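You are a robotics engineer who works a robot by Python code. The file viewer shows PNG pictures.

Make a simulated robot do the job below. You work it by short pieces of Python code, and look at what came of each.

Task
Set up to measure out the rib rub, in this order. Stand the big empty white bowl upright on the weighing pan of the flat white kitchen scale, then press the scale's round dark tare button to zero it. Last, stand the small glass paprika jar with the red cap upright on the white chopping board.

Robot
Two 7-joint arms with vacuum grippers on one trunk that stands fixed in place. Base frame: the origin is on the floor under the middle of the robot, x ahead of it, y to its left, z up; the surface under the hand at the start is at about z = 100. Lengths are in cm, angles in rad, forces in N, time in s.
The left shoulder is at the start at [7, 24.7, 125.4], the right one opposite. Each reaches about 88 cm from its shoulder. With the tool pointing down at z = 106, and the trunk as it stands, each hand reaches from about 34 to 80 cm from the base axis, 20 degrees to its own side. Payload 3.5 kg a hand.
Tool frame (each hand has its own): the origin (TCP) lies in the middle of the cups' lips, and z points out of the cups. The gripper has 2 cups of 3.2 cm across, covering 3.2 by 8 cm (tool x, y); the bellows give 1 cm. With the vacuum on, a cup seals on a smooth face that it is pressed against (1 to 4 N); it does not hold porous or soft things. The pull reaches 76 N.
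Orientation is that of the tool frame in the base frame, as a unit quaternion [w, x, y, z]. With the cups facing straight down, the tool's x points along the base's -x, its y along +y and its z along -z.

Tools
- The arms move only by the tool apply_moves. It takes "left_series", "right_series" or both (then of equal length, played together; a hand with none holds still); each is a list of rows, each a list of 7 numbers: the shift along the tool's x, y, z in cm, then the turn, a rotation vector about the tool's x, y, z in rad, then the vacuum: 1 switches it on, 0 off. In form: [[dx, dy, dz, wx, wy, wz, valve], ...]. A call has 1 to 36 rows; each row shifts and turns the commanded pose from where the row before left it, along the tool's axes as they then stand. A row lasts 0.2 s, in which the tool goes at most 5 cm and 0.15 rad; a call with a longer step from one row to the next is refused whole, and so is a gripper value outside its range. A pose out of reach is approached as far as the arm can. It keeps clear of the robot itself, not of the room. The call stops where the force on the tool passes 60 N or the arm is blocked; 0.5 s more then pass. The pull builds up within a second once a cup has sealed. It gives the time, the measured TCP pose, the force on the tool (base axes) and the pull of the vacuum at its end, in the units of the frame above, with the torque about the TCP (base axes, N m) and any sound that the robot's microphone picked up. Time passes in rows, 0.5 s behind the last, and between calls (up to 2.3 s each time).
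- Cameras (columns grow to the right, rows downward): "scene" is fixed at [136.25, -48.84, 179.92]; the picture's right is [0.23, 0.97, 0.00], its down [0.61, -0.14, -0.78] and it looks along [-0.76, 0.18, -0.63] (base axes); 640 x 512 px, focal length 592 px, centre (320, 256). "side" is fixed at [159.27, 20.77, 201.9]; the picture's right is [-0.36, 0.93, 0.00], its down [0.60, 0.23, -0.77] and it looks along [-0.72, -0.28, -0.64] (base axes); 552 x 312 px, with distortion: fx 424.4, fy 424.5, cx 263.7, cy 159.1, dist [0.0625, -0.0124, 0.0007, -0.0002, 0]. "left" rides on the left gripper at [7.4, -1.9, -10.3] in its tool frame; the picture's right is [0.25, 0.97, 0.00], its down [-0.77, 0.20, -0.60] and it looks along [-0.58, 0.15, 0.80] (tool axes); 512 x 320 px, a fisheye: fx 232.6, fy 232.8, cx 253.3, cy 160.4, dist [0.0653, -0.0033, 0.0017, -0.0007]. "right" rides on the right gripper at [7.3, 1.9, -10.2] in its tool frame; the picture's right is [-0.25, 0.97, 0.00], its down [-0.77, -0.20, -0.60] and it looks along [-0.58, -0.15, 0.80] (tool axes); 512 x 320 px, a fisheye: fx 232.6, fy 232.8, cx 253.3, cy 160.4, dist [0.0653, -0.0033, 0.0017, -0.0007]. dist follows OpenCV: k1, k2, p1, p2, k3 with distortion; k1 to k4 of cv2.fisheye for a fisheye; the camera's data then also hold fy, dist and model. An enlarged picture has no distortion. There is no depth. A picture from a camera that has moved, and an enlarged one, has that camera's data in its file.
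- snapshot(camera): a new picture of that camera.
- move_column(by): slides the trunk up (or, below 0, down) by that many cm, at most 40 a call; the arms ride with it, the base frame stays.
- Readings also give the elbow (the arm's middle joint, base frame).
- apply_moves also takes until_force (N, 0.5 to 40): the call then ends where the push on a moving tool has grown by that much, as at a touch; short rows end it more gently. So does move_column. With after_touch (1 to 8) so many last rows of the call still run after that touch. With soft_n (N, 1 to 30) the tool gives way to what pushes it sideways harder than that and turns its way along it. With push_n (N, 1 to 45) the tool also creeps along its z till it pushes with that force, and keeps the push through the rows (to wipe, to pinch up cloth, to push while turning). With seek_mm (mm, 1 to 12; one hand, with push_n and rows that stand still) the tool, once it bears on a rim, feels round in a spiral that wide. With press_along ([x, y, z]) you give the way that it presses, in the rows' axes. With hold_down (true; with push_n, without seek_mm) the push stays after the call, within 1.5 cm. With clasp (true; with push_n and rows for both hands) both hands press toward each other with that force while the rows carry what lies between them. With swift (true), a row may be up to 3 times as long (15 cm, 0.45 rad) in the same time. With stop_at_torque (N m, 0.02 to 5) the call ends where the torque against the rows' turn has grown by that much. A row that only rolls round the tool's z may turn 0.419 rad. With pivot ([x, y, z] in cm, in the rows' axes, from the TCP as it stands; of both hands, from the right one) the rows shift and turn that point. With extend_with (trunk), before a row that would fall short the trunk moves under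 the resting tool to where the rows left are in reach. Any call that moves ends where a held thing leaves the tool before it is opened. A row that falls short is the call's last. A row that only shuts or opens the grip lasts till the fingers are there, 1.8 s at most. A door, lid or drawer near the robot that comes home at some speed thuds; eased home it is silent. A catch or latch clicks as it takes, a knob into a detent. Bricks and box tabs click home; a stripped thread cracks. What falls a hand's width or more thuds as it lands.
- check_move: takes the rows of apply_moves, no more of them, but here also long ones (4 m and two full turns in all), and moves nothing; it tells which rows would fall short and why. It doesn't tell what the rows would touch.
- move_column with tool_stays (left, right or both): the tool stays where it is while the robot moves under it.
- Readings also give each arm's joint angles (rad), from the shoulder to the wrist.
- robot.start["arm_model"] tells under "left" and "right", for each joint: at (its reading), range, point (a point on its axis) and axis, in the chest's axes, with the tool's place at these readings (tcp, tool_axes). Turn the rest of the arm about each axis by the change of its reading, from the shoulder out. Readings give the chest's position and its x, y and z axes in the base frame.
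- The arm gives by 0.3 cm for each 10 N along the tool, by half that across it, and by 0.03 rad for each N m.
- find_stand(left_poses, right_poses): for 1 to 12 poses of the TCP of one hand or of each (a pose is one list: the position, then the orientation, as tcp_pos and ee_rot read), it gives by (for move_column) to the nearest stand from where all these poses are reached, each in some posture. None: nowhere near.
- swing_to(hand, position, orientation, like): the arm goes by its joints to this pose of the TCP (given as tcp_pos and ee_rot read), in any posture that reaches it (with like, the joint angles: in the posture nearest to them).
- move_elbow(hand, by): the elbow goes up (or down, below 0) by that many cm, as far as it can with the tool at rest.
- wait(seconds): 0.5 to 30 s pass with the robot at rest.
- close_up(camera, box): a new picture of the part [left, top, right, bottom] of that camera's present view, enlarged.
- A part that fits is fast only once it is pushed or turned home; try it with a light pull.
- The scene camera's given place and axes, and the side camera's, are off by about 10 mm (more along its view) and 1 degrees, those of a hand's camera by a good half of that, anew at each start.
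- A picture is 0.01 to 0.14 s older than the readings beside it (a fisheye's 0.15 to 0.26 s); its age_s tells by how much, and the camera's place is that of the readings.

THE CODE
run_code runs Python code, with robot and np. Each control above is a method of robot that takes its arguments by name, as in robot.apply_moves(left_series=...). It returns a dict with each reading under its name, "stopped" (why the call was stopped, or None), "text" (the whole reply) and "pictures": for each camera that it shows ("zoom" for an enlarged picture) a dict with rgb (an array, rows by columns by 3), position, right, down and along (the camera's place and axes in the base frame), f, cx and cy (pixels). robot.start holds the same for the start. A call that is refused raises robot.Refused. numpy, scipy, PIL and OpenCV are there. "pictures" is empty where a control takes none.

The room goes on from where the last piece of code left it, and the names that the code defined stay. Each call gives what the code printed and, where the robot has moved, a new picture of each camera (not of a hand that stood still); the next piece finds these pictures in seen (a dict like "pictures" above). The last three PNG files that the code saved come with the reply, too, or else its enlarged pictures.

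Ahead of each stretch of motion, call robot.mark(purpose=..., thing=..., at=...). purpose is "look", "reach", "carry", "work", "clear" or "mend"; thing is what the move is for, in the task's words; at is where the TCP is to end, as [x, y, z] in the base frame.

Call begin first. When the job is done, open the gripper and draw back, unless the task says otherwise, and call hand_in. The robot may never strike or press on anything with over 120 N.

Request:
begin()

```text
The code runs in /workdir/runs/start0.
time_s: 0.0
left_tcp_pos: [54.81, 10.84, 124.35]
left_ee_rot: [0.0, -0.001, 1.0, 0.0]
left_force: [-0.1, 0.2, -0.2]
left_ft_torque: [0.01, 0.0, 0.0]
left_pull: 0.0
left_joint angles: [2.611, 0.021, 0.553, 1.555, 0.604, -1.054, -0.058]
left_elbow: [27.46, 23.91, 155.11]
right_tcp_pos: [51.1, -37.7, 133.79]
right_ee_rot: [0.0, 0.0, 1.0, -0.001]
right_force: [0.3, 0.3, -0.7]
right_ft_torque: [0.02, 0.0, 0.01]
right_pull: 0.1
right_joint angles: [2.817, 0.003, -0.485, 1.531, -0.541, -1.281, 0.059]
right_elbow: [21.24, -26.23, 158.47]
trunk travel left (down, up): [-75.0, 9.0]
chest position: [0.05, 0.03, 125.42]
chest axes: [[1.0, 0.0004, -0.0002], [-0.0004, 1.0, 0.0001], [0.0002, -0.0001, 1.0]]
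at 0 s; pictures: scene, right, left, side
```

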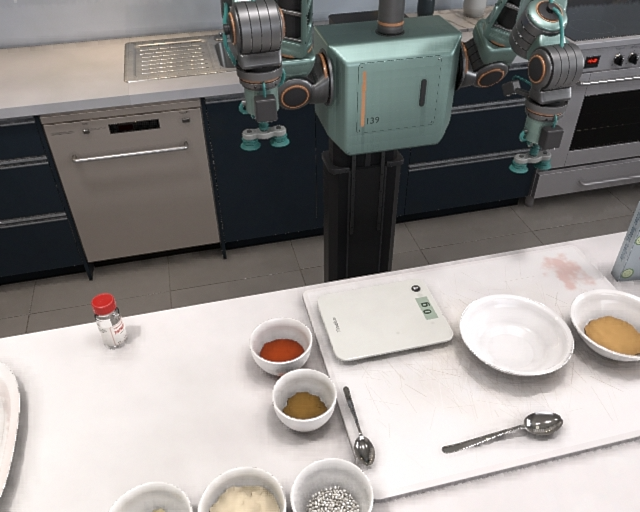

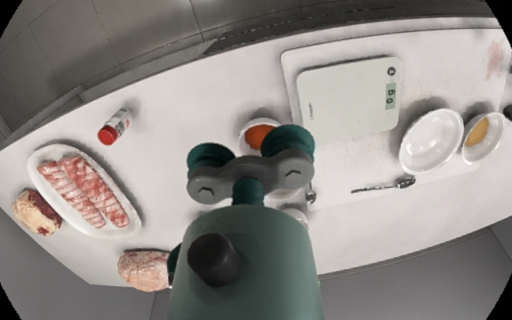

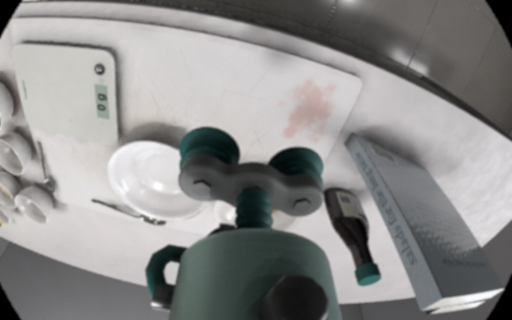

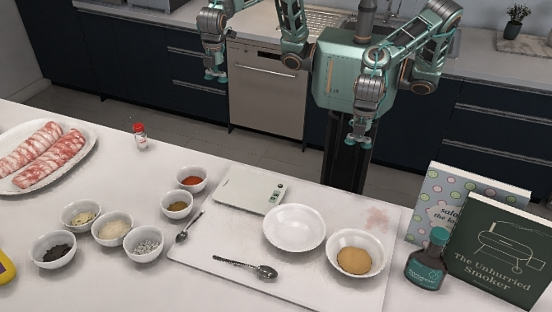

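```python
print(robot.start.keys())
for k,v in robot.start['pictures'].items():
    print(k,{a:(b if a!='rgb' else b.shape) for a,b in v.items()})
print(robot.start['arm_model'])
z1=robot.close_up(camera='scene',box=[290,240,610,460])
z2=robot.close_up(camera='side',box=[190,150,350,270])
z3=robot.close_up(camera='scene',box=[60,270,160,370])
print(z1['text'])
print({a:(b if a!='rgb' else b.shape) for a,b in z1['pictures']['zoom'].items()})
```

```text
dict_keys(['stopped', 'text', 'time_s', 'left_tcp_pos', 'left_ee_rot', 'left_force', 'left_ft_torque', 'left_pull', 'left_joint angles', 'left_elbow', 'right_tcp_pos', 'right_ee_rot', 'right_force', 'right_ft_torque', 'right_pull', 'right_joint angles', 'right_elbow', 'trunk travel left (down, up)', 'chest position', 'chest axes', 'pictures', 'arm_model'])
scene {'position': array([136.25, -48.84, 179.92]), 'right': array([0.2312, 0.9729, 0.    ]), 'down': array([ 0.6082, -0.1445, -0.7805]), 'along': array([-0.7594,  0.1805, -0.6251]), 'f': 591.9, 'cx': 320.0, 'cy': 256.0, 'age_s': 0.106, 'rgb': (512, 640, 3)}
right {'position': array([ 43.69, -35.81, 144.06]), 'right': array([2.536e-01, 9.673e-01, 3.000e-04]), 'down': array([ 0.7707, -0.2022,  0.6043]), 'along': array([ 0.5847, -0.1531, -0.7967]), 'f': 232.6, 'cx': 253.3, 'cy': 160.4, 'fy': 232.8, 'dist': array([ 0.0653, -0.0033,  0.0017, -0.0007]), 'model': 'fisheye', 'age_s': 0.23, 'rgb': (320, 512, 3)}
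left {'position': array([ 47.4 ,   8.91, 134.63]), 'right': array([-2.527e-01,  9.676e-01, -5.000e-04]), 'down': array([0.7725, 0.2021, 0.602 ]), 'along': array([ 0.5826,  0.1517, -0.7985]), 'f': 232.6, 'cx': 253.3, 'cy': 160.4, 'fy': 232.8, 'dist': array([ 0.0653, -0.0033,  0.0017, -0.0007]), 'model': 'fisheye', 'age_s': 0.177, 'rgb': (320, 512, 3)}
side {'position': array([159.27,  20.77, 201.9 ]), 'right': array([-0.3591,  0.9333,  0.    ]), 'down': array([ 0.5962,  0.2294, -0.7693]), 'along': array([-0.718 , -0.2763, -0.6388]), 'f': 424.4, 'cx': 263.7, 'cy': 159.1, 'fy': 424.5, 'dist': array([ 0.0625, -0.0124,  0.0007, -0.0002,  0.    ]), 'model': 'radial', 'age_s': 0.105, 'rgb': (312, 552, 3)}
{'left': {'at': [2.61136, 0.02147, 0.55414, 1.55526, 0.60406, -1.05366, -0.05742], 'range': [[-1.15192, 2.96706], [-0.40143, 2.56563], [-2.56563, 2.56563], [0.03491, 2.51327], [-1.46608, 1.46608], [-2.00713, 2.00713], [-3.00197, 3.00197]], 'point': [[6.98, 17.43, 0.01], [6.98, 24.68, 0.01], [12.4, 24.91, 9.25], [27.33, 23.82, 29.52], [48.0, 10.45, 21.8], [54.74, 10.84, 17.96], [54.74, 10.83, 12.46]], 'axis': [[0.0, -1.0, 0.0001], [-0.8628, 0.0001, 0.5055], [-0.5054, -0.0215, -0.8626], [0.4448, 0.8502, -0.2818], [0.4939, 0.0296, 0.869], [0.0583, -0.9983, 0.0009], [0.0004, 0.001, 1.0]], 'slides': [False, False, False, False, False, False, False], 'tcp': [54.73, 10.82, -1.04], 'tool_axes': [[-1.0, -0.0009, 0.0004], [-0.0009, 1.0, -0.001], [-0.0004, -0.001, -1.0]]}, 'right': {'at': [2.81679, 0.00279, -0.48555, 1.53013, -0.54175, -1.28125, 0.05864], 'range': [[-1.15192, 2.96706], [-0.40143, 2.56563], [-2.56563, 2.56563], [0.03491, 2.51327], [-1.46608, 1.46608], [-2.00713, 2.00713], [-3.00197, 3.00197]], 'point': [[6.98, -17.41, 0.01], [6.98, -24.66, 0.01], [10.4, -24.69, 10.17], [20.98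, -26.21, 32.99], [43.63, -38.1, 29.71], [51.06, -37.67, 27.49], [51.06, -37.66, 21.99]], 'axis': [[0.0, -1.0, 0.0001], [0.9478, 0.0, -0.3189], [0.3189, -0.0028, 0.9478], [0.4432, 0.8844, -0.1466], [-0.2846, -0.0162, -0.9585], [0.0585, -0.9983, -0.0005], [0.0004, 0.0005, -1.0]], 'slides': [False, False, False, False, False, False, False], 'tcp': [51.07, -37.66, 8.49], 'tool_axes': [[-1.0, 0.0001, -0.0004], [0.0001, 1.0, 0.0005], [0.0004, 0.0005, -1.0]]}}
2.00 times; it has an f, cx and cy of its own
{'position': array([136.25, -48.84, 179.92]), 'right': array([0.2312, 0.9729, 0.    ]), 'down': array([ 0.6082, -0.1445, -0.7805]), 'along': array([-0.7594,  0.1805, -0.6251]), 'f': 1183.7, 'cx': 60.0, 'cy': 68.0, 'age_s': 0.106, 'rgb': (512, 640, 3)}
at 0 s; pictures: 002_zoom.png, 003_zoom.png, 004_zoom.png
```

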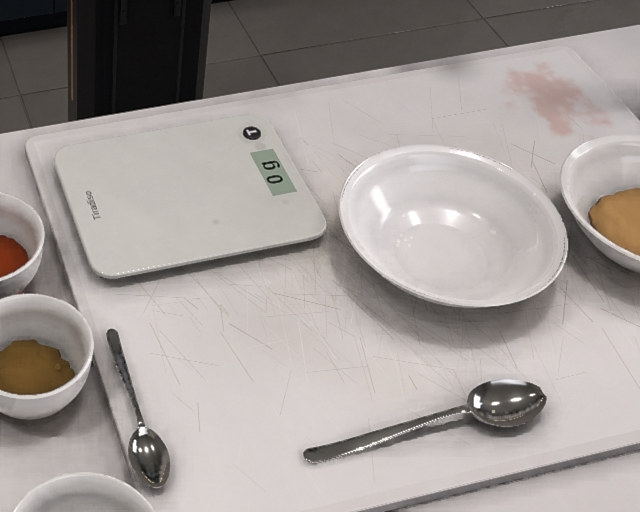

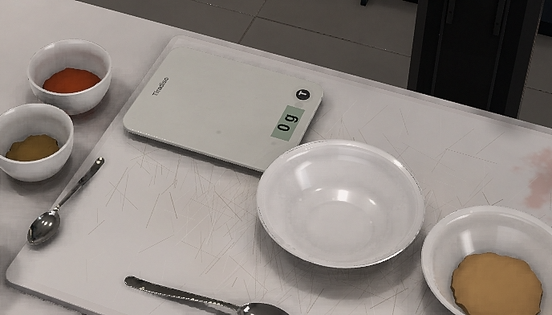

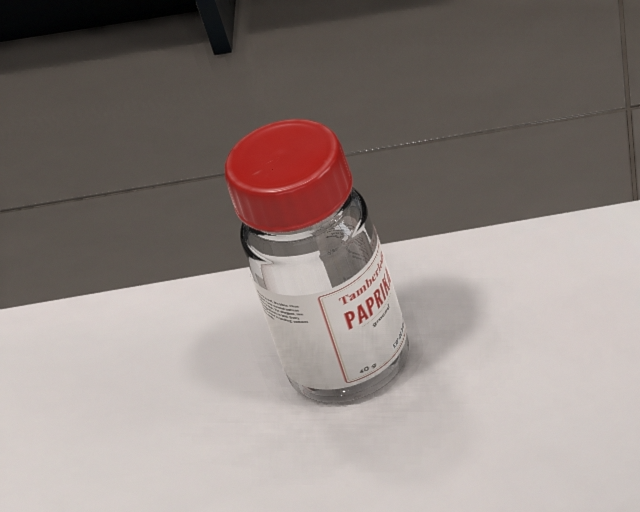

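```python
import cv2
from PIL import Image
from scipy.spatial.transform import Rotation as Rot
from scipy.optimize import least_squares
def ray(p,u,v):
    f=p['f'];fy=p.get('fy',f)
    m=p.get('model')
    if m=='fisheye':
        K=np.array([[f,0,p['cx']],[0,fy,p['cy']],[0,0,1.]])
        xd=(u-p['cx'])/f; yd=(v-p['cy'])/fy
        td=np.hypot(xd,yd); th=td; k=p['dist']
        for i in range(30):
            th=td/(1+k[0]*th**2+k[1]*th**4+k[2]*th**6+k[3]*th**8)
        d=np.array([np.sin(th)*xd/max(td,1e-9),np.sin(th)*yd/max(td,1e-9),np.cos(th)])
    elif m=='radial':
        K=np.array([[f,0,p['cx']],[0,fy,p['cy']],[0,0,1.]])
        x,y=cv2.undistortPoints(np.array([[[u,v]]],float),K,np.array(p['dist']))[0,0]
        d=np.array([x,y,1.])
    else:
        d=np.array([(u-p['cx'])/f,(v-p['cy'])/fy,1.])
    w=d[0]*np.array(p['right'])+d[1]*np.array(p['down'])+d[2]*np.array(p['along'])
    return np.array(p['position'],float),w/np.linalg.norm(w)
def onz(p,u,v,z):
    o,d=ray(p,u,v); return o+d*(z-o[2])/d[2]
def tri(*obs):
    A=np.zeros((3,3));b=np.zeros(3);rs=[ray(*o) for o in obs]
    for o,d in rs:
        M=np.eye(3)-np.outer(d,d);A+=M;b+=M@o
    X=np.linalg.solve(A,b)
    return X,[float(np.linalg.norm(np.cross(X-o,d))) for o,d in rs]
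def proj(p,X):
    X=np.atleast_2d(np.array(X,float))-np.array(p['position'])
    c=np.stack([X@np.array(p['right']),X@np.array(p['down']),X@np.array(p['along'])],1)
    f=p['f'];fy=p.get('fy',f);m=p.get('model')
    if m=='fisheye':
        r=np.hypot(c[:,0],c[:,1]);th=np.arctan2(r,c[:,2]);k=p['dist']
        td=th*(1+k[0]*th**2+k[1]*th**4+k[2]*th**6+k[3]*th**8)
        x=c[:,0]/r*td;y=c[:,1]/r*td
    elif m=='radial':
        x=c[:,0]/c[:,2];y=c[:,1]/c[:,2];k=p['dist'];r2=x*x+y*y
        s=1+k[0]*r2+k[1]*r2**2+k[4]*r2**3
        x,y=x*s+2*k[2]*x*y+k[3]*(r2+2*x*x),y*s+k[2]*(r2+2*y*y)+2*k[3]*x*y
    else:
        x=c[:,0]/c[:,2];y=c[:,1]/c[:,2]
    return np.stack([p['cx']+f*x,p['cy']+fy*y],1)
def zoom(cam,box):
    return robot.close_up(camera=cam,box=box)['pictures']['zoom']
np.set_printoptions(precision=2,suppress=True)
S1=z1['pictures']['zoom'];S2=z2['pictures']['zoom'];S3=z3['pictures']['zoom']
A_sc=zoom('scene',[305,255,465,383])
A_sd=zoom('side',[200,158,298,220])
A_r=zoom('right',[275,35,475,175])
for p in (A_sc,A_sd,A_r): print({a:(b if a!='rgb' else b.shape) for a,b in p.items()})
```

```text
{'position': array([136.25, -48.84, 179.92]), 'right': array([0.23, 0.97, 0.  ]), 'down': array([ 0.61, -0.14, -0.78]), 'along': array([-0.76,  0.18, -0.63]), 'f': 2367.4, 'cx': 60.0, 'cy': 4.0, 'age_s': 0.106, 'rgb': (512, 640, 3)}
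{'position': array([159.27,  20.77, 201.9 ]), 'right': array([-0.36,  0.93,  0.  ]), 'down': array([ 0.6 ,  0.23, -0.77]), 'along': array([-0.72, -0.28, -0.64]), 'f': 2157.0, 'cx': 350.4, 'cy': 5.3, 'age_s': 0.105, 'rgb': (315, 552, 3)}
{'position': array([ 43.69, -35.81, 144.06]), 'right': array([0.25, 0.97, 0.  ]), 'down': array([ 0.77, -0.2 ,  0.6 ]), 'along': array([ 0.58, -0.15, -0.8 ]), 'f': 380.4, 'cx': -35.8, 'cy': 394.5, 'age_s': 0.23, 'rgb': (512, 512, 3)}
at 0 s; pictures: 005_zoom.png, 006_zoom.png, 007_zoom.png
```

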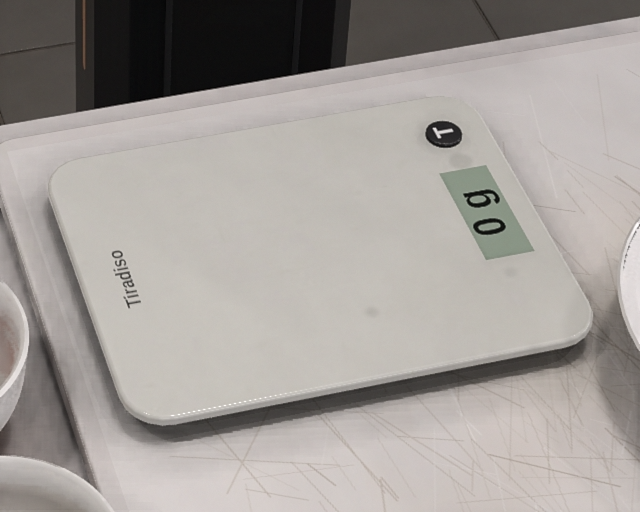

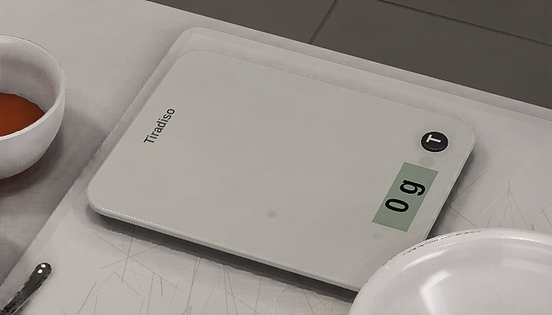

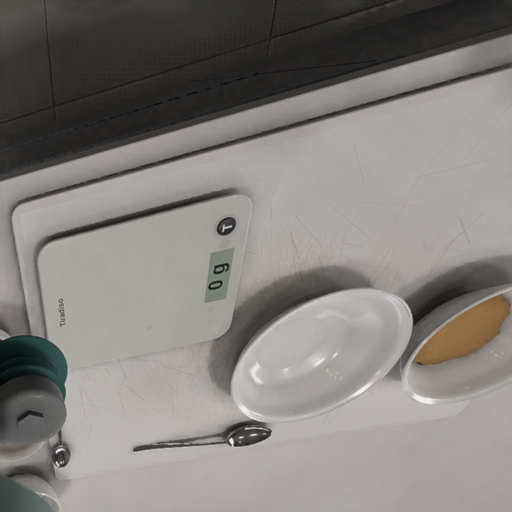

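```python
B_sc=zoom('scene',[450,280,585,388])
B_sd=zoom('side',[248,197,344,258])
A_l=zoom('left',[0,25,240,225])
for p in (B_sc,B_sd,A_l): print({a:(b if a!='rgb' else b.shape) for a,b in p.items()})
```

```text
{'position': array([136.25, -48.84, 179.92]), 'right': array([0.23, 0.97, 0.  ]), 'down': array([ 0.61, -0.14, -0.78]), 'along': array([-0.76,  0.18, -0.63]), 'f': 2805.8, 'cx': -616.3, 'cy': -113.8, 'age_s': 0.106, 'rgb': (512, 640, 3)}
{'position': array([159.27,  20.77, 201.9 ]), 'right': array([-0.36,  0.93,  0.  ]), 'down': array([ 0.6 ,  0.23, -0.77]), 'along': array([-0.72, -0.28, -0.64]), 'f': 2197.7, 'cx': 109.1, 'cy': -195.8, 'age_s': 0.105, 'rgb': (315, 552, 3)}
{'position': array([ 47.4 ,   8.91, 134.63]), 'right': array([-0.25,  0.97, -0.  ]), 'down': array([0.77, 0.2 , 0.6 ]), 'along': array([ 0.58,  0.15, -0.8 ]), 'f': 198.8, 'cx': 426.0, 'cy': 426.0, 'age_s': 0.177, 'rgb': (512, 512, 3)}
at 0 s; pictures: 008_zoom.png, 009_zoom.png, 010_zoom.png
```

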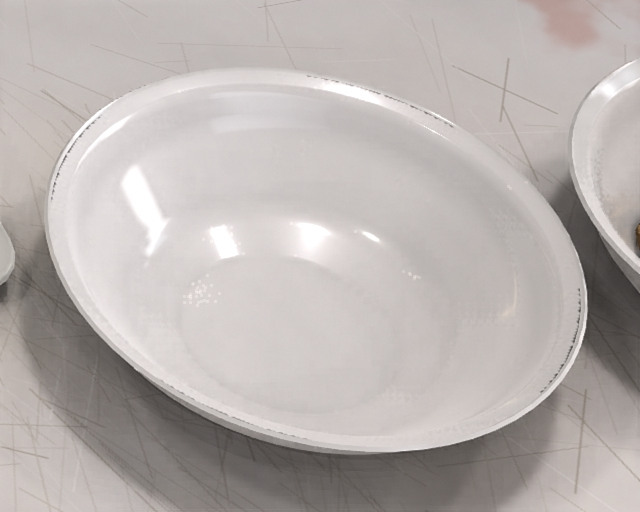

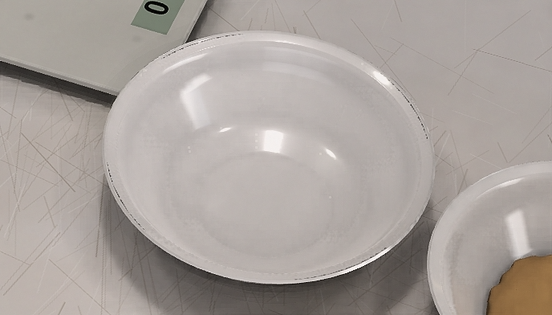

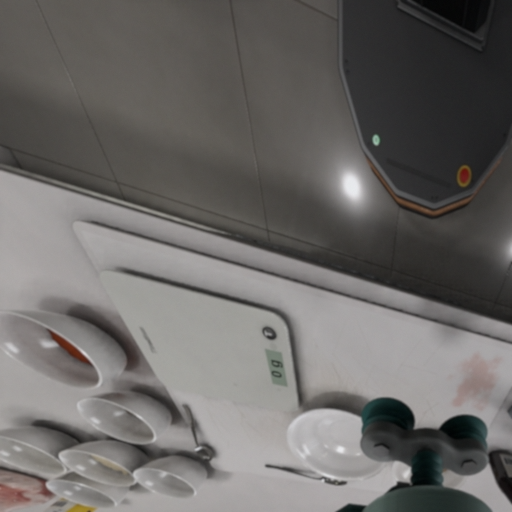

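```python
pts={'btn':[(A_sc,444,133),(A_sd,434,141),(A_r,227,226),(A_l,269,333)],
'd1':[(A_sc,440,174),(A_sd,404,162),(A_r,211,252),(A_l,265,349)],
'd2':[(A_sc,486,165),(A_sd,436,172),(A_r,234,248),(A_l,282,353)],
'd3':[(A_sc,534,251),(A_sd,406,233),(A_r,226,298),(A_l,287,386)],
'd4':[(A_sc,486,260),(A_sd,372,222),(A_r,204,303),(A_l,271,384)],
'spot':[(A_sc,372,312),(A_sd,272,214),(A_r,150,327)],
'logo':[(A_sc,125,279),(A_sd,160,126),(A_r,62,313),(A_l,149,340)]}
for k,v in pts.items():
    print(k,tri(*v),tri(*v[:2])[0], tri(*v[2:])[0] if len(v)>3 else '')
G1=zoom('scene',[215,90,315,170]);G2=zoom('scene',[485,110,585,190])
J_r=zoom('right',[75,85,155,165])
```

```text
btn (array([ 59.37, -11.83, 103.72]), [1.234360345318442, 0.5379753508902964, 0.9798721936709451, 0.4466102404830912]) [ 59.2  -11.58 104.06] [ 60.   -12.17 102.45]
d1 (array([ 61.88, -12.98, 103.61]), [1.2125670185338304, 0.5035733379370178, 0.9612606611934456, 0.5245320874373136]) [ 61.79 -12.75 104.02] [ 62.59 -13.33 102.3 ]
d2 (array([ 61.96, -10.68, 103.61]), [1.3186829445701944, 0.5343483291621971, 1.0136706126498418, 0.5721963821223504]) [ 61.87 -10.48 104.07] [ 62.74 -10.94 102.17]
d3 (array([ 67.71, -10.68, 103.55]), [1.2826242027191037, 0.6207461642996907, 0.9666465609306009, 0.4508062487527818]) [ 67.66 -10.44 103.97] [ 68.57 -10.98 102.27]
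d4 (array([ 67.77, -13.05, 103.69]), [1.2065950835687453, 0.5990242574706097, 0.9810711993535325, 0.4450206413428373]) [ 67.67 -12.76 104.03] [ 68.59 -13.45 102.49]
spot (array([ 69.27, -19.22, 103.72]), [1.0138986297716293, 0.6858210664663941, 0.6894229350170185]) [ 69.61 -18.86 104.25] 
logo (array([ 64.8 , -29.1 , 103.81]), [0.8816245166722114, 0.38988654766734154, 0.6602351324611624, 0.46589255519179346]) [ 65.11 -28.87 104.44] [ 65.35 -29.62 102.84]
at 0 s; pictures: 011_zoom.png, 012_zoom.png, 013_zoom.png
```

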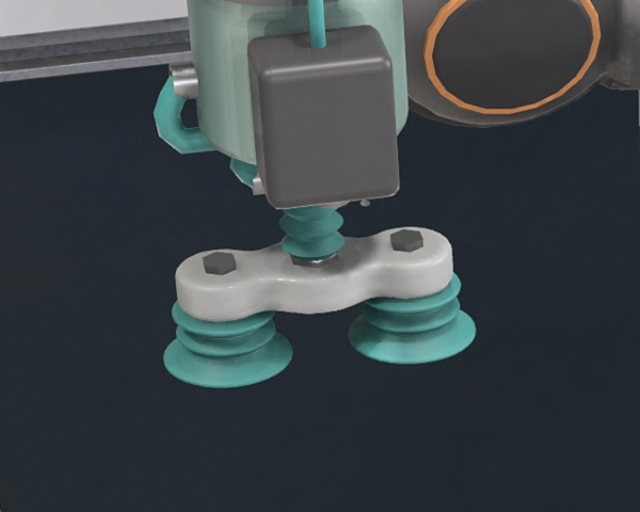

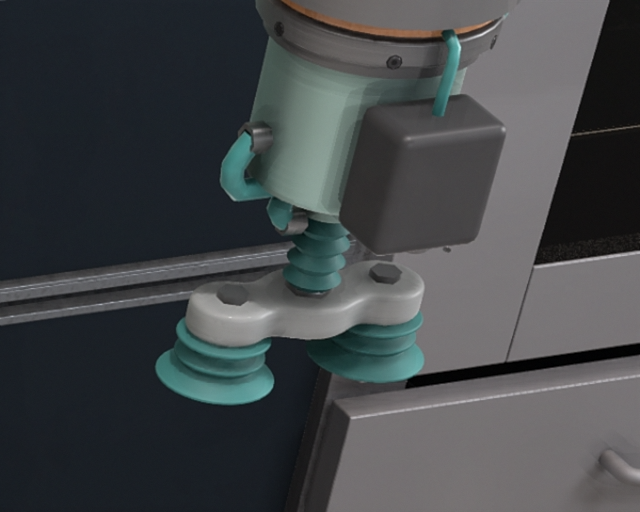

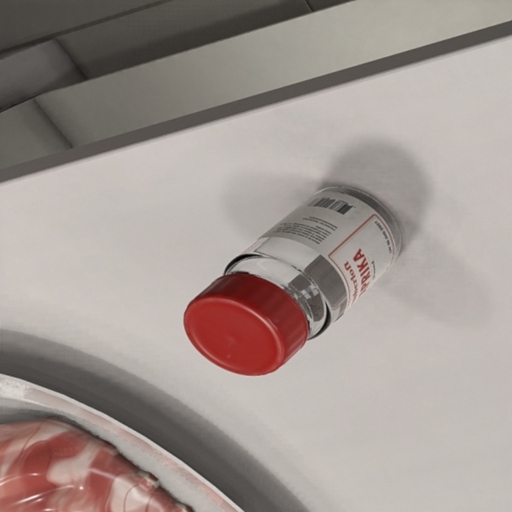

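```python
G3=zoom('side',[170,45,262,97]);G4=zoom('side',[315,105,407,157])
J_sd=zoom('side',[95,110,187,162])
```

```text
at 0 s; pictures: 014_zoom.png, 015_zoom.png, 016_zoom.png
```

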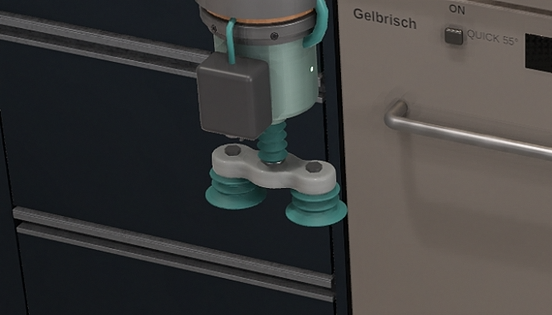

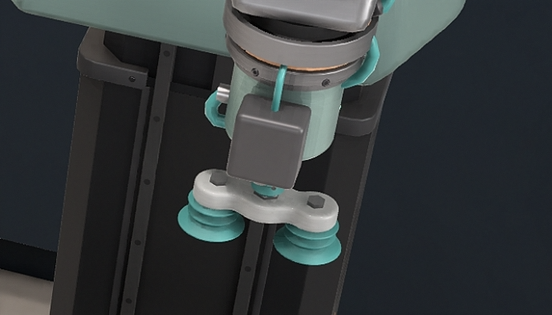

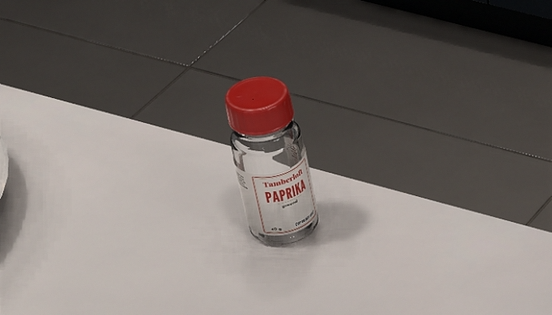

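```python
B_l=zoom('left',[95,115,235,235])
B_r=zoom('right',[380,90,490,190])
C_r=zoom('right',[175,105,335,215])
```

```text
at 0 s; pictures: 017_zoom.png, 018_zoom.png, 019_zoom.png
```

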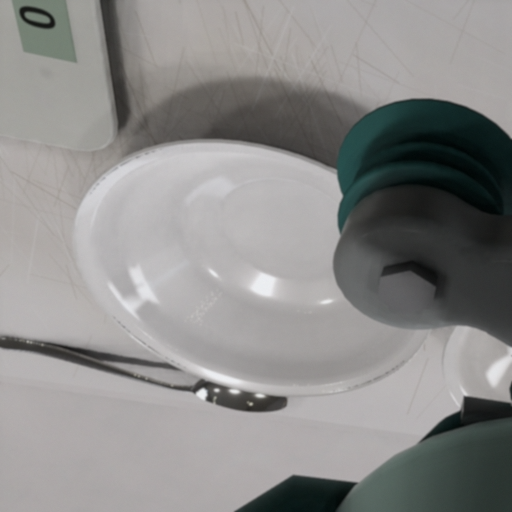

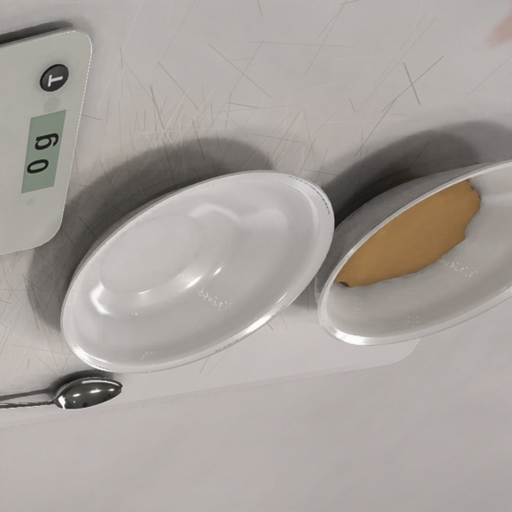

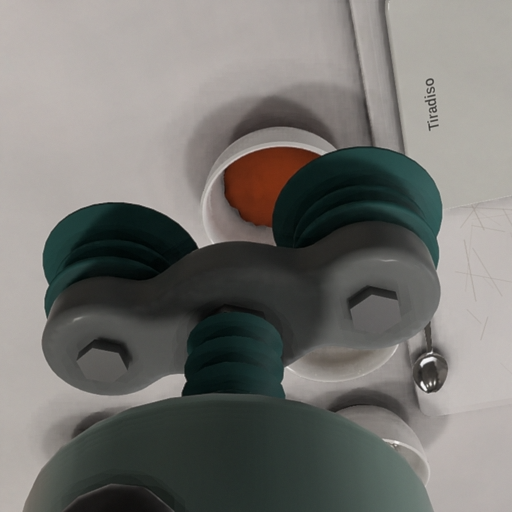

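```python
C_l=zoom('left',[170,105,335,215])
camof={}
for p in (A_sc,B_sc,S1,S3,G1,G2): camof[id(p)]='scene'
for p in (A_sd,B_sd,S2,G3,G4,J_sd): camof[id(p)]='side'
for p in (A_r,B_r,C_r,J_r): camof[id(p)]='right'
for p in (A_l,B_l,C_l): camof[id(p)]='left'
def corr(p,c):
    q=dict(p);M=np.stack([p['right'],p['down'],p['along']],1)
    q['position']=np.array(p['position'])+M@c[:3]
    M2=M@Rot.from_rotvec(c[3:6]).as_matrix()
    q['right'],q['down'],q['along']=M2[:,0],M2[:,1],M2[:,2]
    return q
LT=np.array(robot.start['left_tcp_pos']);RT=np.array(robot.start['right_tcp_pos'])
circ={'bowl':[(B_sc,[(46,220),(60,160),(100,110),(150,83),(240,67),(330,77),(420,108),(500,157),(560,222),(587,300),(570,370),(520,417),(460,443),(400,451)]),
 (B_sd,[(104,150),(120,95),(170,52),(250,31),(330,45),(400,88),(433,160),(420,222),(370,265),(290,283),(200,269),(135,222)]),
 (B_l,[(73,240),(90,190),(140,151),(200,140),(280,150),(110,315),(180,367),(300,395),(380,380),(420,345)]),
 (B_r,[(61,320),(80,265),(130,217),(200,182),(260,171),(320,187),(334,220),(310,285),(250,335),(180,365),(120,373),(75,355)])],
 'cap':[(S3,[(226,168),(245,137),(300,120),(335,140),(320,172),(270,191),(240,188)]),(J_sd,[(226,98),(240,82),(265,77),(286,88),(272,104),(245,109)]),(J_r,[(184,320),(200,297),(235,302),(270,327),(284,355),(260,375),(215,362)])]}
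cups=[(G1,RT,-1,[(163,358),(175,377),(225,387),(275,374),(293,352)]),(G1,RT,1,[(348,335),(365,356),(410,364),(460,350),(476,329)]),
(G2,LT,-1,[(156,368),(175,393),(225,405),(262,398),(274,382)]),(G2,LT,1,[(307,350),(330,372),(375,382),(412,375),(424,360)]),
(G3,RT,-1,[(205,193),(215,205),(235,209),(258,204),(267,195)]),(G3,RT,1,[(285,209),(295,221),(315,226),(338,221),(347,210)]),
(G4,LT,-1,[(178,219),(190,236),(215,242),(238,236),(245,226)]),(G4,LT,1,[(273,242),(285,259),(310,265),(335,259),(342,247)]),
(C_r,RT,-1,[(43,260),(60,222),(110,202),(160,213),(196,243)]),(C_r,RT,1,[(272,220),(295,174),(365,147),(420,165),(442,210)]),
(B_l,LT,-1,[(337,170),(360,120),(425,98),(480,112)])]
def cres(q,uv,c,r):
    out=[]
    for u,v in uv:
        g=lambda u,v: np.linalg.norm(onz(q,u,v,c[2])[:2]-c[:2])-r
        g0=g(u,v);gr=np.hypot(g(u+.5,v)-g0,g(u,v+.5)-g0)*2
        out.append(g0/gr)
    return out
pts['btn']+=[(B_r,54,77)]
pts['d3']+=[(B_r,53,186),(B_l,77,62)]
pts['d4']+=[(B_r,21,193),(B_l,23,52)]
pts['logo']+=[(C_r,432,104)]
names=['scene','side','left','right'];pk=list(pts)
def unpack(x):
    C={n:x[6*i:6*i+6] for i,n in enumerate(names)}
    P={k:x[24+3*i:27+3*i] for i,k in enumerate(pk)}
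    o=24+3*len(pk)
    return C,P,x[o:o+4],x[o+4:o+8],x[o+8:o+10]
def res(x):
    C,P,b,cp,cu=unpack(x);r=[]
    cache={}
    def Q(p):
        if id(p) not in cache: cache[id(p)]=corr(p,C[camof[id(p)]])
        return cache[id(p)]
    for n in names:
        s=1 if n in('scene','side') else .55
        r+=list(C[n][:3]/(np.array([.7,.7,1.2])*s))+list(C[n][3:]/(.012*s))
    for k,v in pts.items():
        for p,u,w in v: r+=list((proj(Q(p),P[k])[0]-[u,w])/1.2)
    for p,uv in circ['bowl']: r+=list(np.array(cres(Q(p),uv,b[:3],b[3]))/2)
    for p,uv in circ['cap']: r+=list(np.array(cres(Q(p),uv,cp[:3],cp[3]))/2.5)
    for p,T,s,uv in cups: r+=list(np.array(cres(Q(p),uv,T+[0,2.4*s,cu[1]],cu[0]))/2.5)
    r+=[(cu[0]-1.6)/.05,cu[1]/.05]
    zs=np.array([P[k][2] for k in pk[1:]]); r+=list((zs-zs.mean())/.03)
    return np.array(r)
x0=np.r_[np.zeros(24),np.concatenate([tri(*pts[k])[0] for k in pk]),[72,0,106,9],[53,-63,109,2],[1.6,0]]
sol=least_squares(res,x0,loss='soft_l1')
C,P,b,cp,cu=unpack(sol.x)
print(sol.cost,len(sol.fun),np.abs(sol.fun).max())
for n in names: print(n,C[n][:3],np.degrees(C[n][3:]))
print(P,b,cp,cu)
cov=np.linalg.inv(sol.jac.T@sol.jac);print(np.sqrt(np.diag(cov))[24:])
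```

```text
20.603504965178104 220 2.070769774243166
scene [-0.34  0.33 -2.35] [-0.53  0.22  0.61]
side [-0.02  0.18 -0.2 ] [-0.02  0.05 -0.96]
left [-0.02 -0.23  0.08] [-0.22  0.25  0.24]
right [ 0.25  0.08 -1.37] [-0.03  0.17 -0.12]
{'btn': array([ 59.52, -11.35, 103.07]), 'd1': array([ 62.09, -12.51, 102.97]), 'd2': array([ 62.14, -10.18, 102.98]), 'd3': array([ 68.04, -10.17, 102.96]), 'd4': array([ 68.06, -12.55, 102.98]), 'spot': array([ 69.81, -18.7 , 102.97]), 'logo': array([ 65.09, -28.92, 102.96])} [ 77.61  -0.4  106.44   9.46] [ 56.12 -68.81 110.15   1.79] [ 1.65 -0.  ]
[0.1  0.06 0.11 0.11 0.06 0.09 0.11 0.07 0.1  0.09 0.05 0.09 0.09 0.06
 0.09 0.1  0.06 0.1  0.1  0.05 0.1  0.08 0.07 0.1  0.02 0.14 0.12 0.14
 0.03 0.02 0.05]
at 0 s; pictures: 020_zoom.png
```

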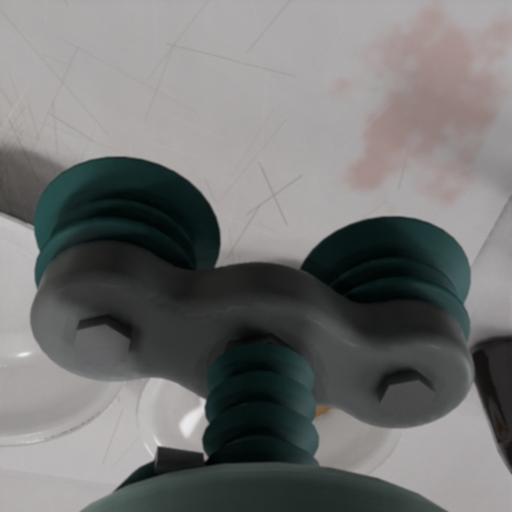

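```python
cups+=[(C_l,LT,-1,[(34,225),(55,180),(115,156),(185,180),(219,235)]),(C_l,LT,1,[(303,266),(335,230),(390,216),(450,232),(470,275)])]
sol=least_squares(res,sol.x,loss='soft_l1')
C,P,b,cp,cu=unpack(sol.x)
print(sol.cost,len(sol.fun),np.abs(sol.fun).max())
for n in names: print(n,C[n][:3],np.degrees(C[n][3:]))
print(P,b,cp,cu)
def Q(p,cam=None): return corr(p,C[cam or camof[id(p)]])
zs=P['d1'][2]
print('scale edge')
for uv in [(50,185),(75,160),(250,127),(430,96),(470,105),(530,205),(592,315),(570,342),(370,382),(165,420),(125,400),(88,295)]:
    print(uv,onz(Q(A_sc),*uv,zs))
print('btn edge',[onz(Q(A_sc),*uv,P['btn'][2]) for uv in [(425,134),(462,133),(443,120),(444,147)]])
# bowl floor circle
fl=[(B_sc,[(180,315),(200,275),(260,255),(330,270),(385,320),(392,365),(360,403),(300,413),(220,385)]),(B_sd,[(200,205),(222,165),(270,153),(315,170),(333,205),(315,245),(265,261),(220,245)]),(B_l,[(222,215),(245,185),(290,178),(330,190),(245,255),(290,278),(330,283)])]
s=least_squares(lambda x:np.concatenate([cres(Q(p),uv,x[:3],x[3]) for p,uv in fl]),[77,0,102,3.5]);print('floor',s.x,s.fun)
# jar base
s=least_squares(lambda x:np.concatenate([cres(Q(p),uv,np.r_[cp[:2],x[0]],x[1]) for p,uv in [(S3,[(300,393),(330,404),(370,398),(400,375)]),(J_sd,[(258,240),(280,247),(305,240),(317,227)]),(J_r,[(330,185),(365,189),(392,210),(402,235)])]]),[100,2]);print('jar base',s.x,s.fun)
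for p in robot.start['pictures']: pass
SC=Q(robot.start['pictures']['scene'],'scene');SD=Q(robot.start['pictures']['side'],'side')
print('board corner',tri((Q(S1),30,137),(Q(S2),178,37),(Q(A_r),14,207)))
for uv in [(304,290),(580,243),(375,499),(640,437)]: print(uv,onz(SC,*uv,101.2))
for uv in [(167,254),(404,206),(380,312)]: print(uv,onz(SD,*uv,101.2))
# top-down mosaic
def ortho(q,z,x0=40,x1=110,y0=-80,y1=40,s=8):
    xs=np.arange(x0,x1,1/s);ys=np.arange(y0,y1,1/s)
    X,Y=np.meshgrid(xs,ys,indexing='ij')
    uv=proj(q,np.stack([X.ravel(),Y.ravel(),np.full(X.size,z)],1)).reshape(*X.shape,2).astype(np.float32)
    im=cv2.remap(q['rgb'],uv[...,0],uv[...,1],cv2.INTER_CUBIC).copy()
    for x in range(int(np.ceil(x0/10))*10,int(x1),10):
        cv2.line(im,(0,int((x-x0)*s)),(im.shape[1],int((x-x0)*s)),(0,120,255),1);cv2.putText(im,str(x),(2,int((x-x0)*s)+12),0,.4,(0,0,255))
    for y in range(int(np.ceil(y0/10))*10,int(y1),10):
        cv2.line(im,(int((y-y0)*s),0),(int((y-y0)*s),im.shape[0]),(0,120,255),1);cv2.putText(im,str(y),(int((y-y0)*s)+2,24),0,.4,(0,0,255))
    return im
Image.fromarray(ortho(SC,101.2)).save('o1.png');Image.fromarray(ortho(SD,101.2)).save('o2.png')
```

```text
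22.370276385309495 230 2.0604574103008213
scene [-0.4   0.33 -2.31] [-0.52  0.25  0.61]
side [-0.08  0.15 -0.19] [-0.03  0.07 -0.95]
left [-0.03 -0.26  0.22] [-0.3   0.12  0.33]
right [ 0.26  0.09 -1.36] [-0.01  0.17 -0.11]
{'btn': array([ 59.52, -11.35, 103.08]), 'd1': array([ 62.09, -12.51, 102.97]), 'd2': array([ 62.14, -10.19, 102.98]), 'd3': array([ 68.04, -10.18, 102.97]), 'd4': array([ 68.05, -12.55, 102.98]), 'spot': array([ 69.8 , -18.7 , 102.97]), 'logo': array([ 65.08, -28.92, 102.97])} [ 77.61  -0.42 106.45   9.46] [ 56.11 -68.79 110.16   1.79] [ 1.64 -0.  ]
scale edge
(50, 185) [ 58.22 -30.79 102.97]
(75, 160) [ 56.82 -29.2  102.97]
(250, 127) [ 56.64 -20.3  102.97]
(430, 96) [ 56.67 -10.94 102.97]
(470, 105) [ 57.79  -9.26 102.97]
(530, 205) [ 65.14  -9.15 102.97]
(592, 315) [ 72.42  -9.22 102.97]
(570, 342) [ 73.7  -10.83 102.97]
(370, 382) [ 73.74 -20.22 102.97]
(165, 420) [ 73.61 -29.48 102.97]
(125, 400) [ 72.1  -30.85 102.97]
(88, 295) [ 65.66 -30.84 102.97]
btn edge [array([ 59.35, -12.23, 103.08]), array([ 59.72, -10.46, 103.08]), array([ 58.61, -11.01, 103.08]), array([ 60.45, -11.67, 103.08])]
floor [ 77.52  -0.3  101.69   3.94] [-0.7  -0.67  0.2   0.65 -1.8  -3.55 -2.19 -0.87  1.27 -0.66 -0.54  0.79
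  1.57 -0.64  0.23  2.89  2.97  0.51 -1.78  0.04  3.54 -1.29  0.97  7.97]
jar base [99.78  2.03] [-1.87 -2.41 -0.31  0.34 -1.02  0.87  0.99  0.99  1.32  1.19  1.15  0.62]
board corner (array([ 52.71, -32.17, 100.86]), [0.2611658220196657, 0.20546588104429422, 0.159881242533422])
(304, 290) [ 52.59 -32.2  101.2 ]
(580, 243) [ 52.68  29.63 101.2 ]
(375, 499) [ 97.86 -32.11 101.2 ]
(640, 437) [ 98.24  10.79 101.2 ]
(167, 254) [ 97.13 -32.6  101.2 ]
(404, 206) [ 51.09  28.77 101.2 ]
(380, 312) [ 92.19  27.86 101.2 ]
at 0 s; pictures: o1.png, o2.png
```

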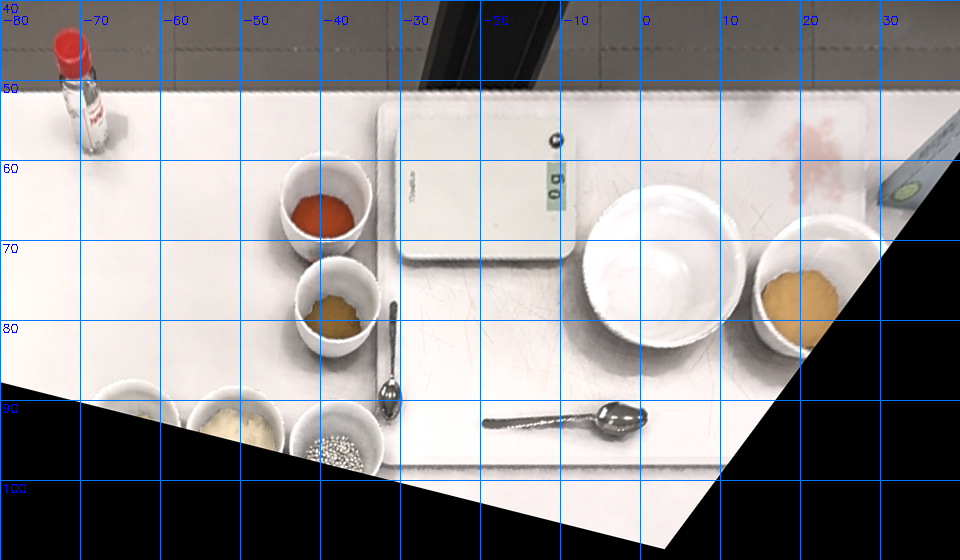

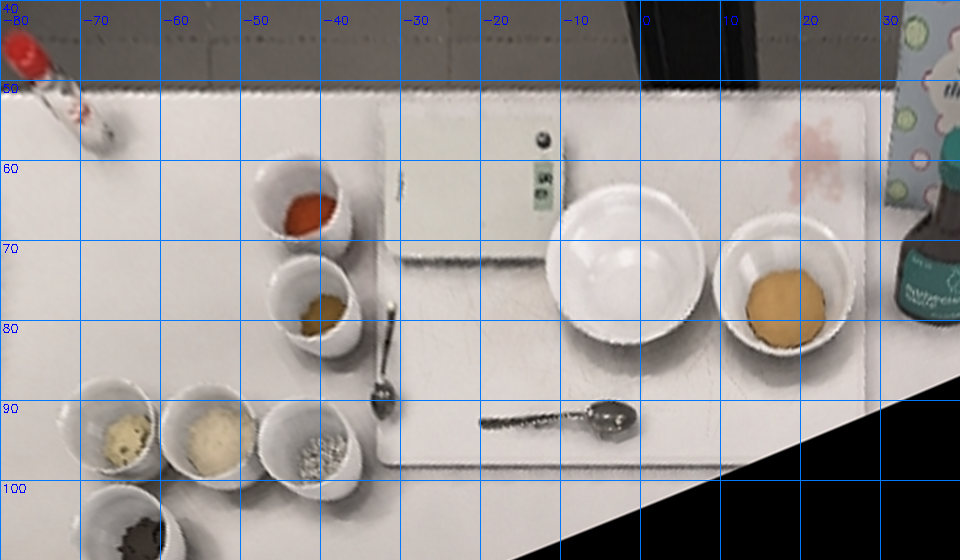

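```python
def q2R(q): return Rot.from_quat([q[1],q[2],q[3],q[0]])
def R2q(R): x,y,z,w=R.as_quat(); return [w,x,y,z]
R0=q2R([0,0,1,0])
def pose(yaw=0,lean=0,az=0):
    # lean: cups' axis tilted toward azimuth az (deg); yaw about vertical
    a=np.radians(az);ax=np.array([np.sin(a),-np.cos(a),0])
    return Rot.from_rotvec(ax*np.radians(lean))*Rot.from_euler('z',yaw,degrees=True)*R0
print(pose(0,20,0).apply([0,0,1]))
cur={'right':(RT.copy(),q2R(robot.start['right_ee_rot'])),'left':(LT.copy(),q2R(robot.start['left_ee_rot']))}
def row(p0,Ra,p1,Rb,v): return list(Ra.inv().apply(np.array(p1)-p0))+list((Ra.inv()*Rb).as_rotvec())+[v]
def chk(h,p,R):
    r=robot.check_move(**{h+'_series':[row(*cur[h],p,R,0)]});return r['text']
for lean in (0,10,15,20,25):
    print(lean,chk('right',[77.6,-0.4,101.5],pose(19,lean,19)))
    print(robot.find_stand(right_poses=[[77.6,-0.4,101.5]+R2q(pose(19,lean,19))])['text'])
print(chk('left',[77.6,-0.4,101.5],pose(-19,0,-19)))
print(chk('right',[65.2,-22,104],pose()))
print(chk('right',[56.1,-66.4,110],pose()))
m=robot.start['arm_model']['right'];pt=np.array(m['point']);print(np.linalg.norm(pt[3]-pt[1]),np.linalg.norm(pt[5]-pt[3]),np.linalg.norm(np.array(m['tcp'])-pt[5]))
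```

```text
[ 0.34  0.   -0.94]
0 right hand would fall short: row 1 (row 1: the arm is stretched; short by 8.1 cm and 0.052 rad; no clear posture reaches the last pose from here; with extend_with the robot looks for a place from which the rows are in reach)
by: None
10 right hand would fall short: row 1 (row 1: the arm is stretched; short by 3.3 cm and 0.017 rad; no clear posture reaches the last pose from here; it does with the tool turned by [0.175, -0.489, 0.0] rad about the base axes; with extend_with the robot looks for a place from which the rows are in reach)
by: None
15 right hand would fall short: row 1 (row 1: the arm is stretched; short by 0.9 cm and 0.0 rad; no clear posture reaches the last pose from here; it does with the tool turned by [0.175, -0.489, 0.0] rad about the base axes; with extend_with the robot looks for a place from which the rows are in reach)
by: None
20 every row is in reach
by: None
25 every row is in reach
by: None
left hand would fall short: row 1 (row 1: the arm is stretched; short by 7.4 cm and 0.07 rad; no clear posture reaches the last pose from here; with extend_with the robot looks for a place from which the rows are in reach)
every row is in reach
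every row is in reach
35.86199799230378 32.655596763801455 19.000005263157167
at 0 s; pictures: scene, side
```

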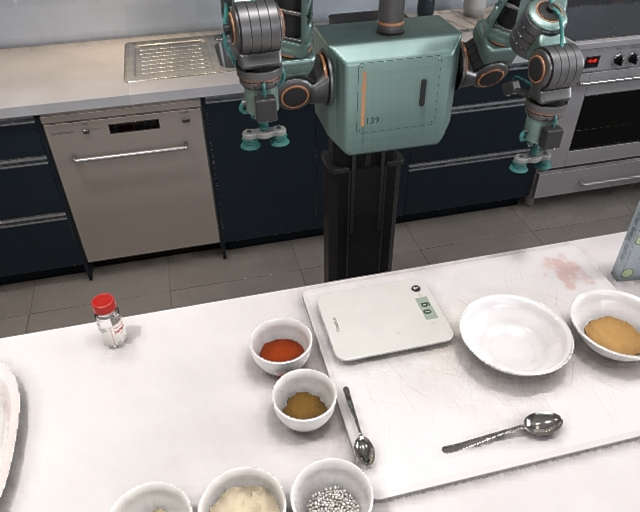

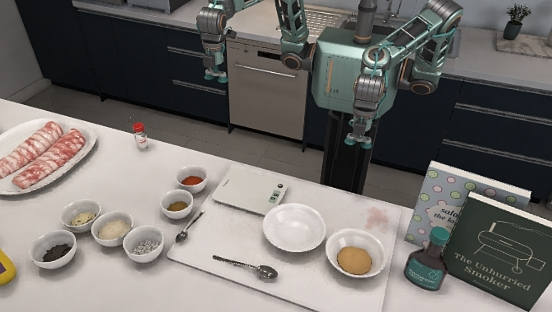

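```python
print(proj(SC,[47.4,8.9,134.6]),proj(SC,[43.69,-35.81,144.06]),proj(SD,[47.4,8.9,134.6]),proj(SD,[43.69,-35.81,144.06]))
H1=zoom('scene',[470,40,610,180]);H2=zoom('side',[165,0,275,90]);H3=zoom('side',[310,60,430,150])
```

```text
[[512.47  99.28]] [[264.64  65.04]] [[362.18 100.68]] [[229.86  40.31]]
at 0 s; pictures: 035_zoom.png, 036_zoom.png, 037_zoom.png
```

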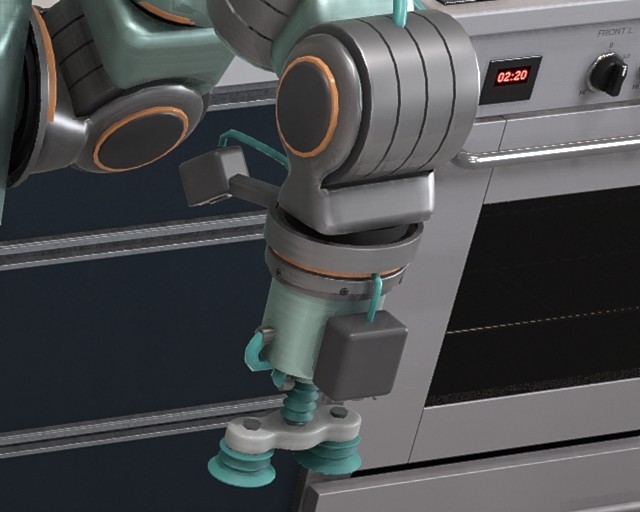

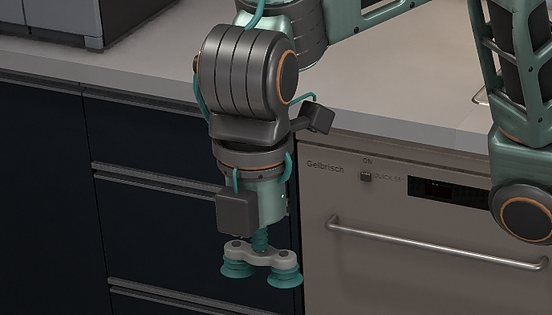

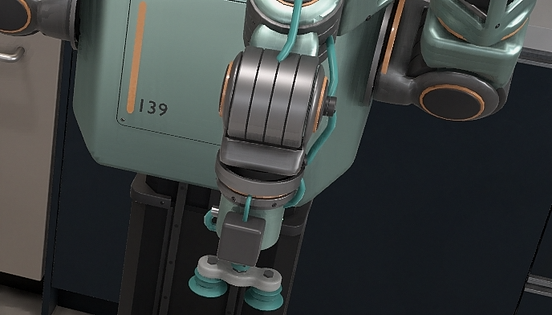

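```python
from scipy.spatial.transform import Slerp
from scipy.interpolate import BSpline
from math import comb
def bez(ctrl,t):
    ctrl=np.array(ctrl,float);n=len(ctrl)-1
    return sum(comb(n,i)*(t**i*(1-t)**(n-i))[:,None]*ctrl[i] for i in range(n+1))
def path(ctrl,Ra,Rb,n,rspan=(0,1),ease=True):
    t=np.linspace(0,1,400);B=bez(ctrl,t);s=np.r_[0,np.cumsum(np.linalg.norm(np.diff(B,axis=0),axis=1))]
    u=np.linspace(0,1,n+1)[1:]
    if ease: u=0.35*u+0.65*(3*u**2-2*u**3)
    Pp=np.stack([np.interp(u*s[-1],s,B[:,k]) for k in range(3)],1)
    w=np.clip((u-rspan[0])/(rspan[1]-rspan[0]),0,1)
    Rs=Slerp([0,1],Rot.concatenate([Ra,Rb]))(w)
    return [(Pp[i],Rs[i]) for i in range(n)]
def rows_of(start,poses,v):
    p,R=start;out=[]
    for i,(p1,R1) in enumerate(poses):
        out.append([float(a) for a in row(p,R,p1,R1,v[i] if hasattr(v,'__len__') else v)]);p,R=np.array(p1),R1
    return out
def show(r):
    print({k:r[k] for k in r if k.startswith('right') or k in('stopped','time_s','chest position')})
    if 'sound' in r['text'] or r['stopped']: print(r['text'])
def go(poses,v,**kw):
    rows=rows_of(cur['right'],poses,v)
    r=robot.apply_moves(right_series=rows,**kw);show(r)
    if r['stopped'] or kw: cur['right']=(np.array(r['right_tcp_pos']),q2R(r['right_ee_rot']))
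    else: cur['right']=(np.array(poses[-1][0]),poses[-1][1])
    return r
for lean,az,yaw in [(20,0,0),(22,0,0),(24,0,0),(20,10,10),(22,10,10),(19,19,19)]:
  for xe in (69.5,):
    Rg=pose(yaw,lean,az);ax=Rg.apply([0,0,1]);G=np.array([77.2,-0.4,101.8]);pre=G-ax*3.5
    p1=path([cur['right'][0],[62,-16,128],pre-ax*13,pre],cur['right'][1],Rg,18,(0,.8))
    p2=path([pre,G],Rg,Rg,2,ease=False)
    p3=path([G,[xe,-0.4,101.3]],Rg,pose(yaw),6,ease=False)
    p4=path([[xe,-0.4,101.3],[xe,-0.4,110],[65.2,-22.3,110],[65.2,-22.3,103.5]],pose(yaw),pose(),9,ease=False)
    print(lean,az,yaw,xe,robot.check_move(right_series=rows_of(cur['right'],p1+p2+p3+p4,0))['text'])
```

```text
20 0 0 69.5 every row is in reach
22 0 0 69.5 every row is in reach
24 0 0 69.5 every row is in reach
20 10 10 69.5 every row is in reach
22 10 10 69.5 every row is in reach
19 19 19 69.5 every row is in reach
at 0 s; pictures: scene, side
```

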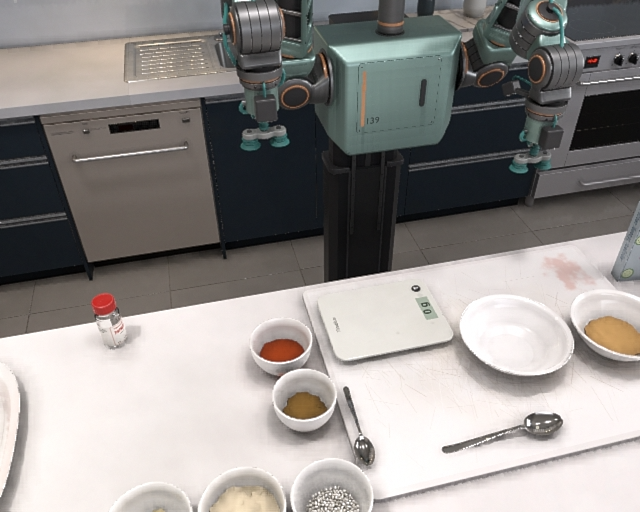

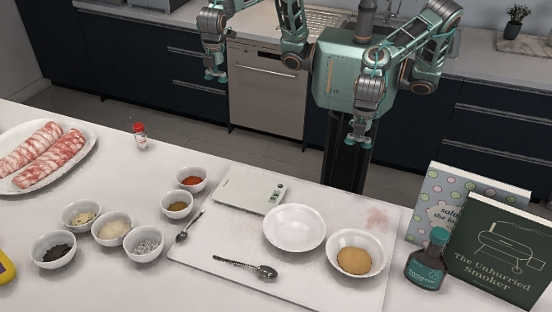

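```python
Rg=pose(0,22,0);ax=Rg.apply([0,0,1]);G=np.array([77.4,-0.4,102.3]);pre=G-ax*2.5
p1=path([cur['right'][0],[62,-16,127],pre-ax*14,pre],cur['right'][1],Rg,18,(0,.8))
print(np.array([p for p,_ in p1]))
robot.mark(purpose='reach',thing='big empty white bowl',at=[float(a) for a in G])
r=go(p1,0)
```

```text
[[ 51.72 -36.48 133.4 ]
 [ 52.59 -34.74 132.84]
 [ 53.7  -32.57 132.09]
 [ 55.02 -30.03 131.18]
 [ 56.51 -27.2  130.09]
 [ 58.14 -24.15 128.83]
 [ 59.89 -20.97 127.38]
 [ 61.73 -17.74 125.75]
 [ 63.62 -14.54 123.94]
 [ 65.54 -11.48 121.93]
 [ 67.44  -8.64 119.74]
 [ 69.28  -6.12 117.39]
 [ 71.03  -4.02 114.92]
 [ 72.61  -2.42 112.41]
 [ 73.98  -1.33 109.97]
 [ 75.09  -0.71 107.76]
 [ 75.92  -0.45 105.93]
 [ 76.46  -0.4  104.62]]
{'stopped': None, 'time_s': 4.1, 'right_tcp_pos': [76.51, -0.27, 104.81], 'right_ee_rot': [0.192, 0.0, 0.981, 0.0], 'right_force': [-0.3, -0.2, 0.2], 'right_ft_torque': [0.0, 0.01, 0.0], 'right_pull': 0.0, 'right_joint angles': [1.887, -0.389, 0.061, 0.7, 0.126, -0.801, 0.293], 'right_elbow': [39.34, -10.89, 132.69], "right joints allow a turn about the tool's z of": [3.316, -0.524], 'chest position': [0.06, -0.14, 125.46]}
at 4 s; pictures: scene, right, side
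```

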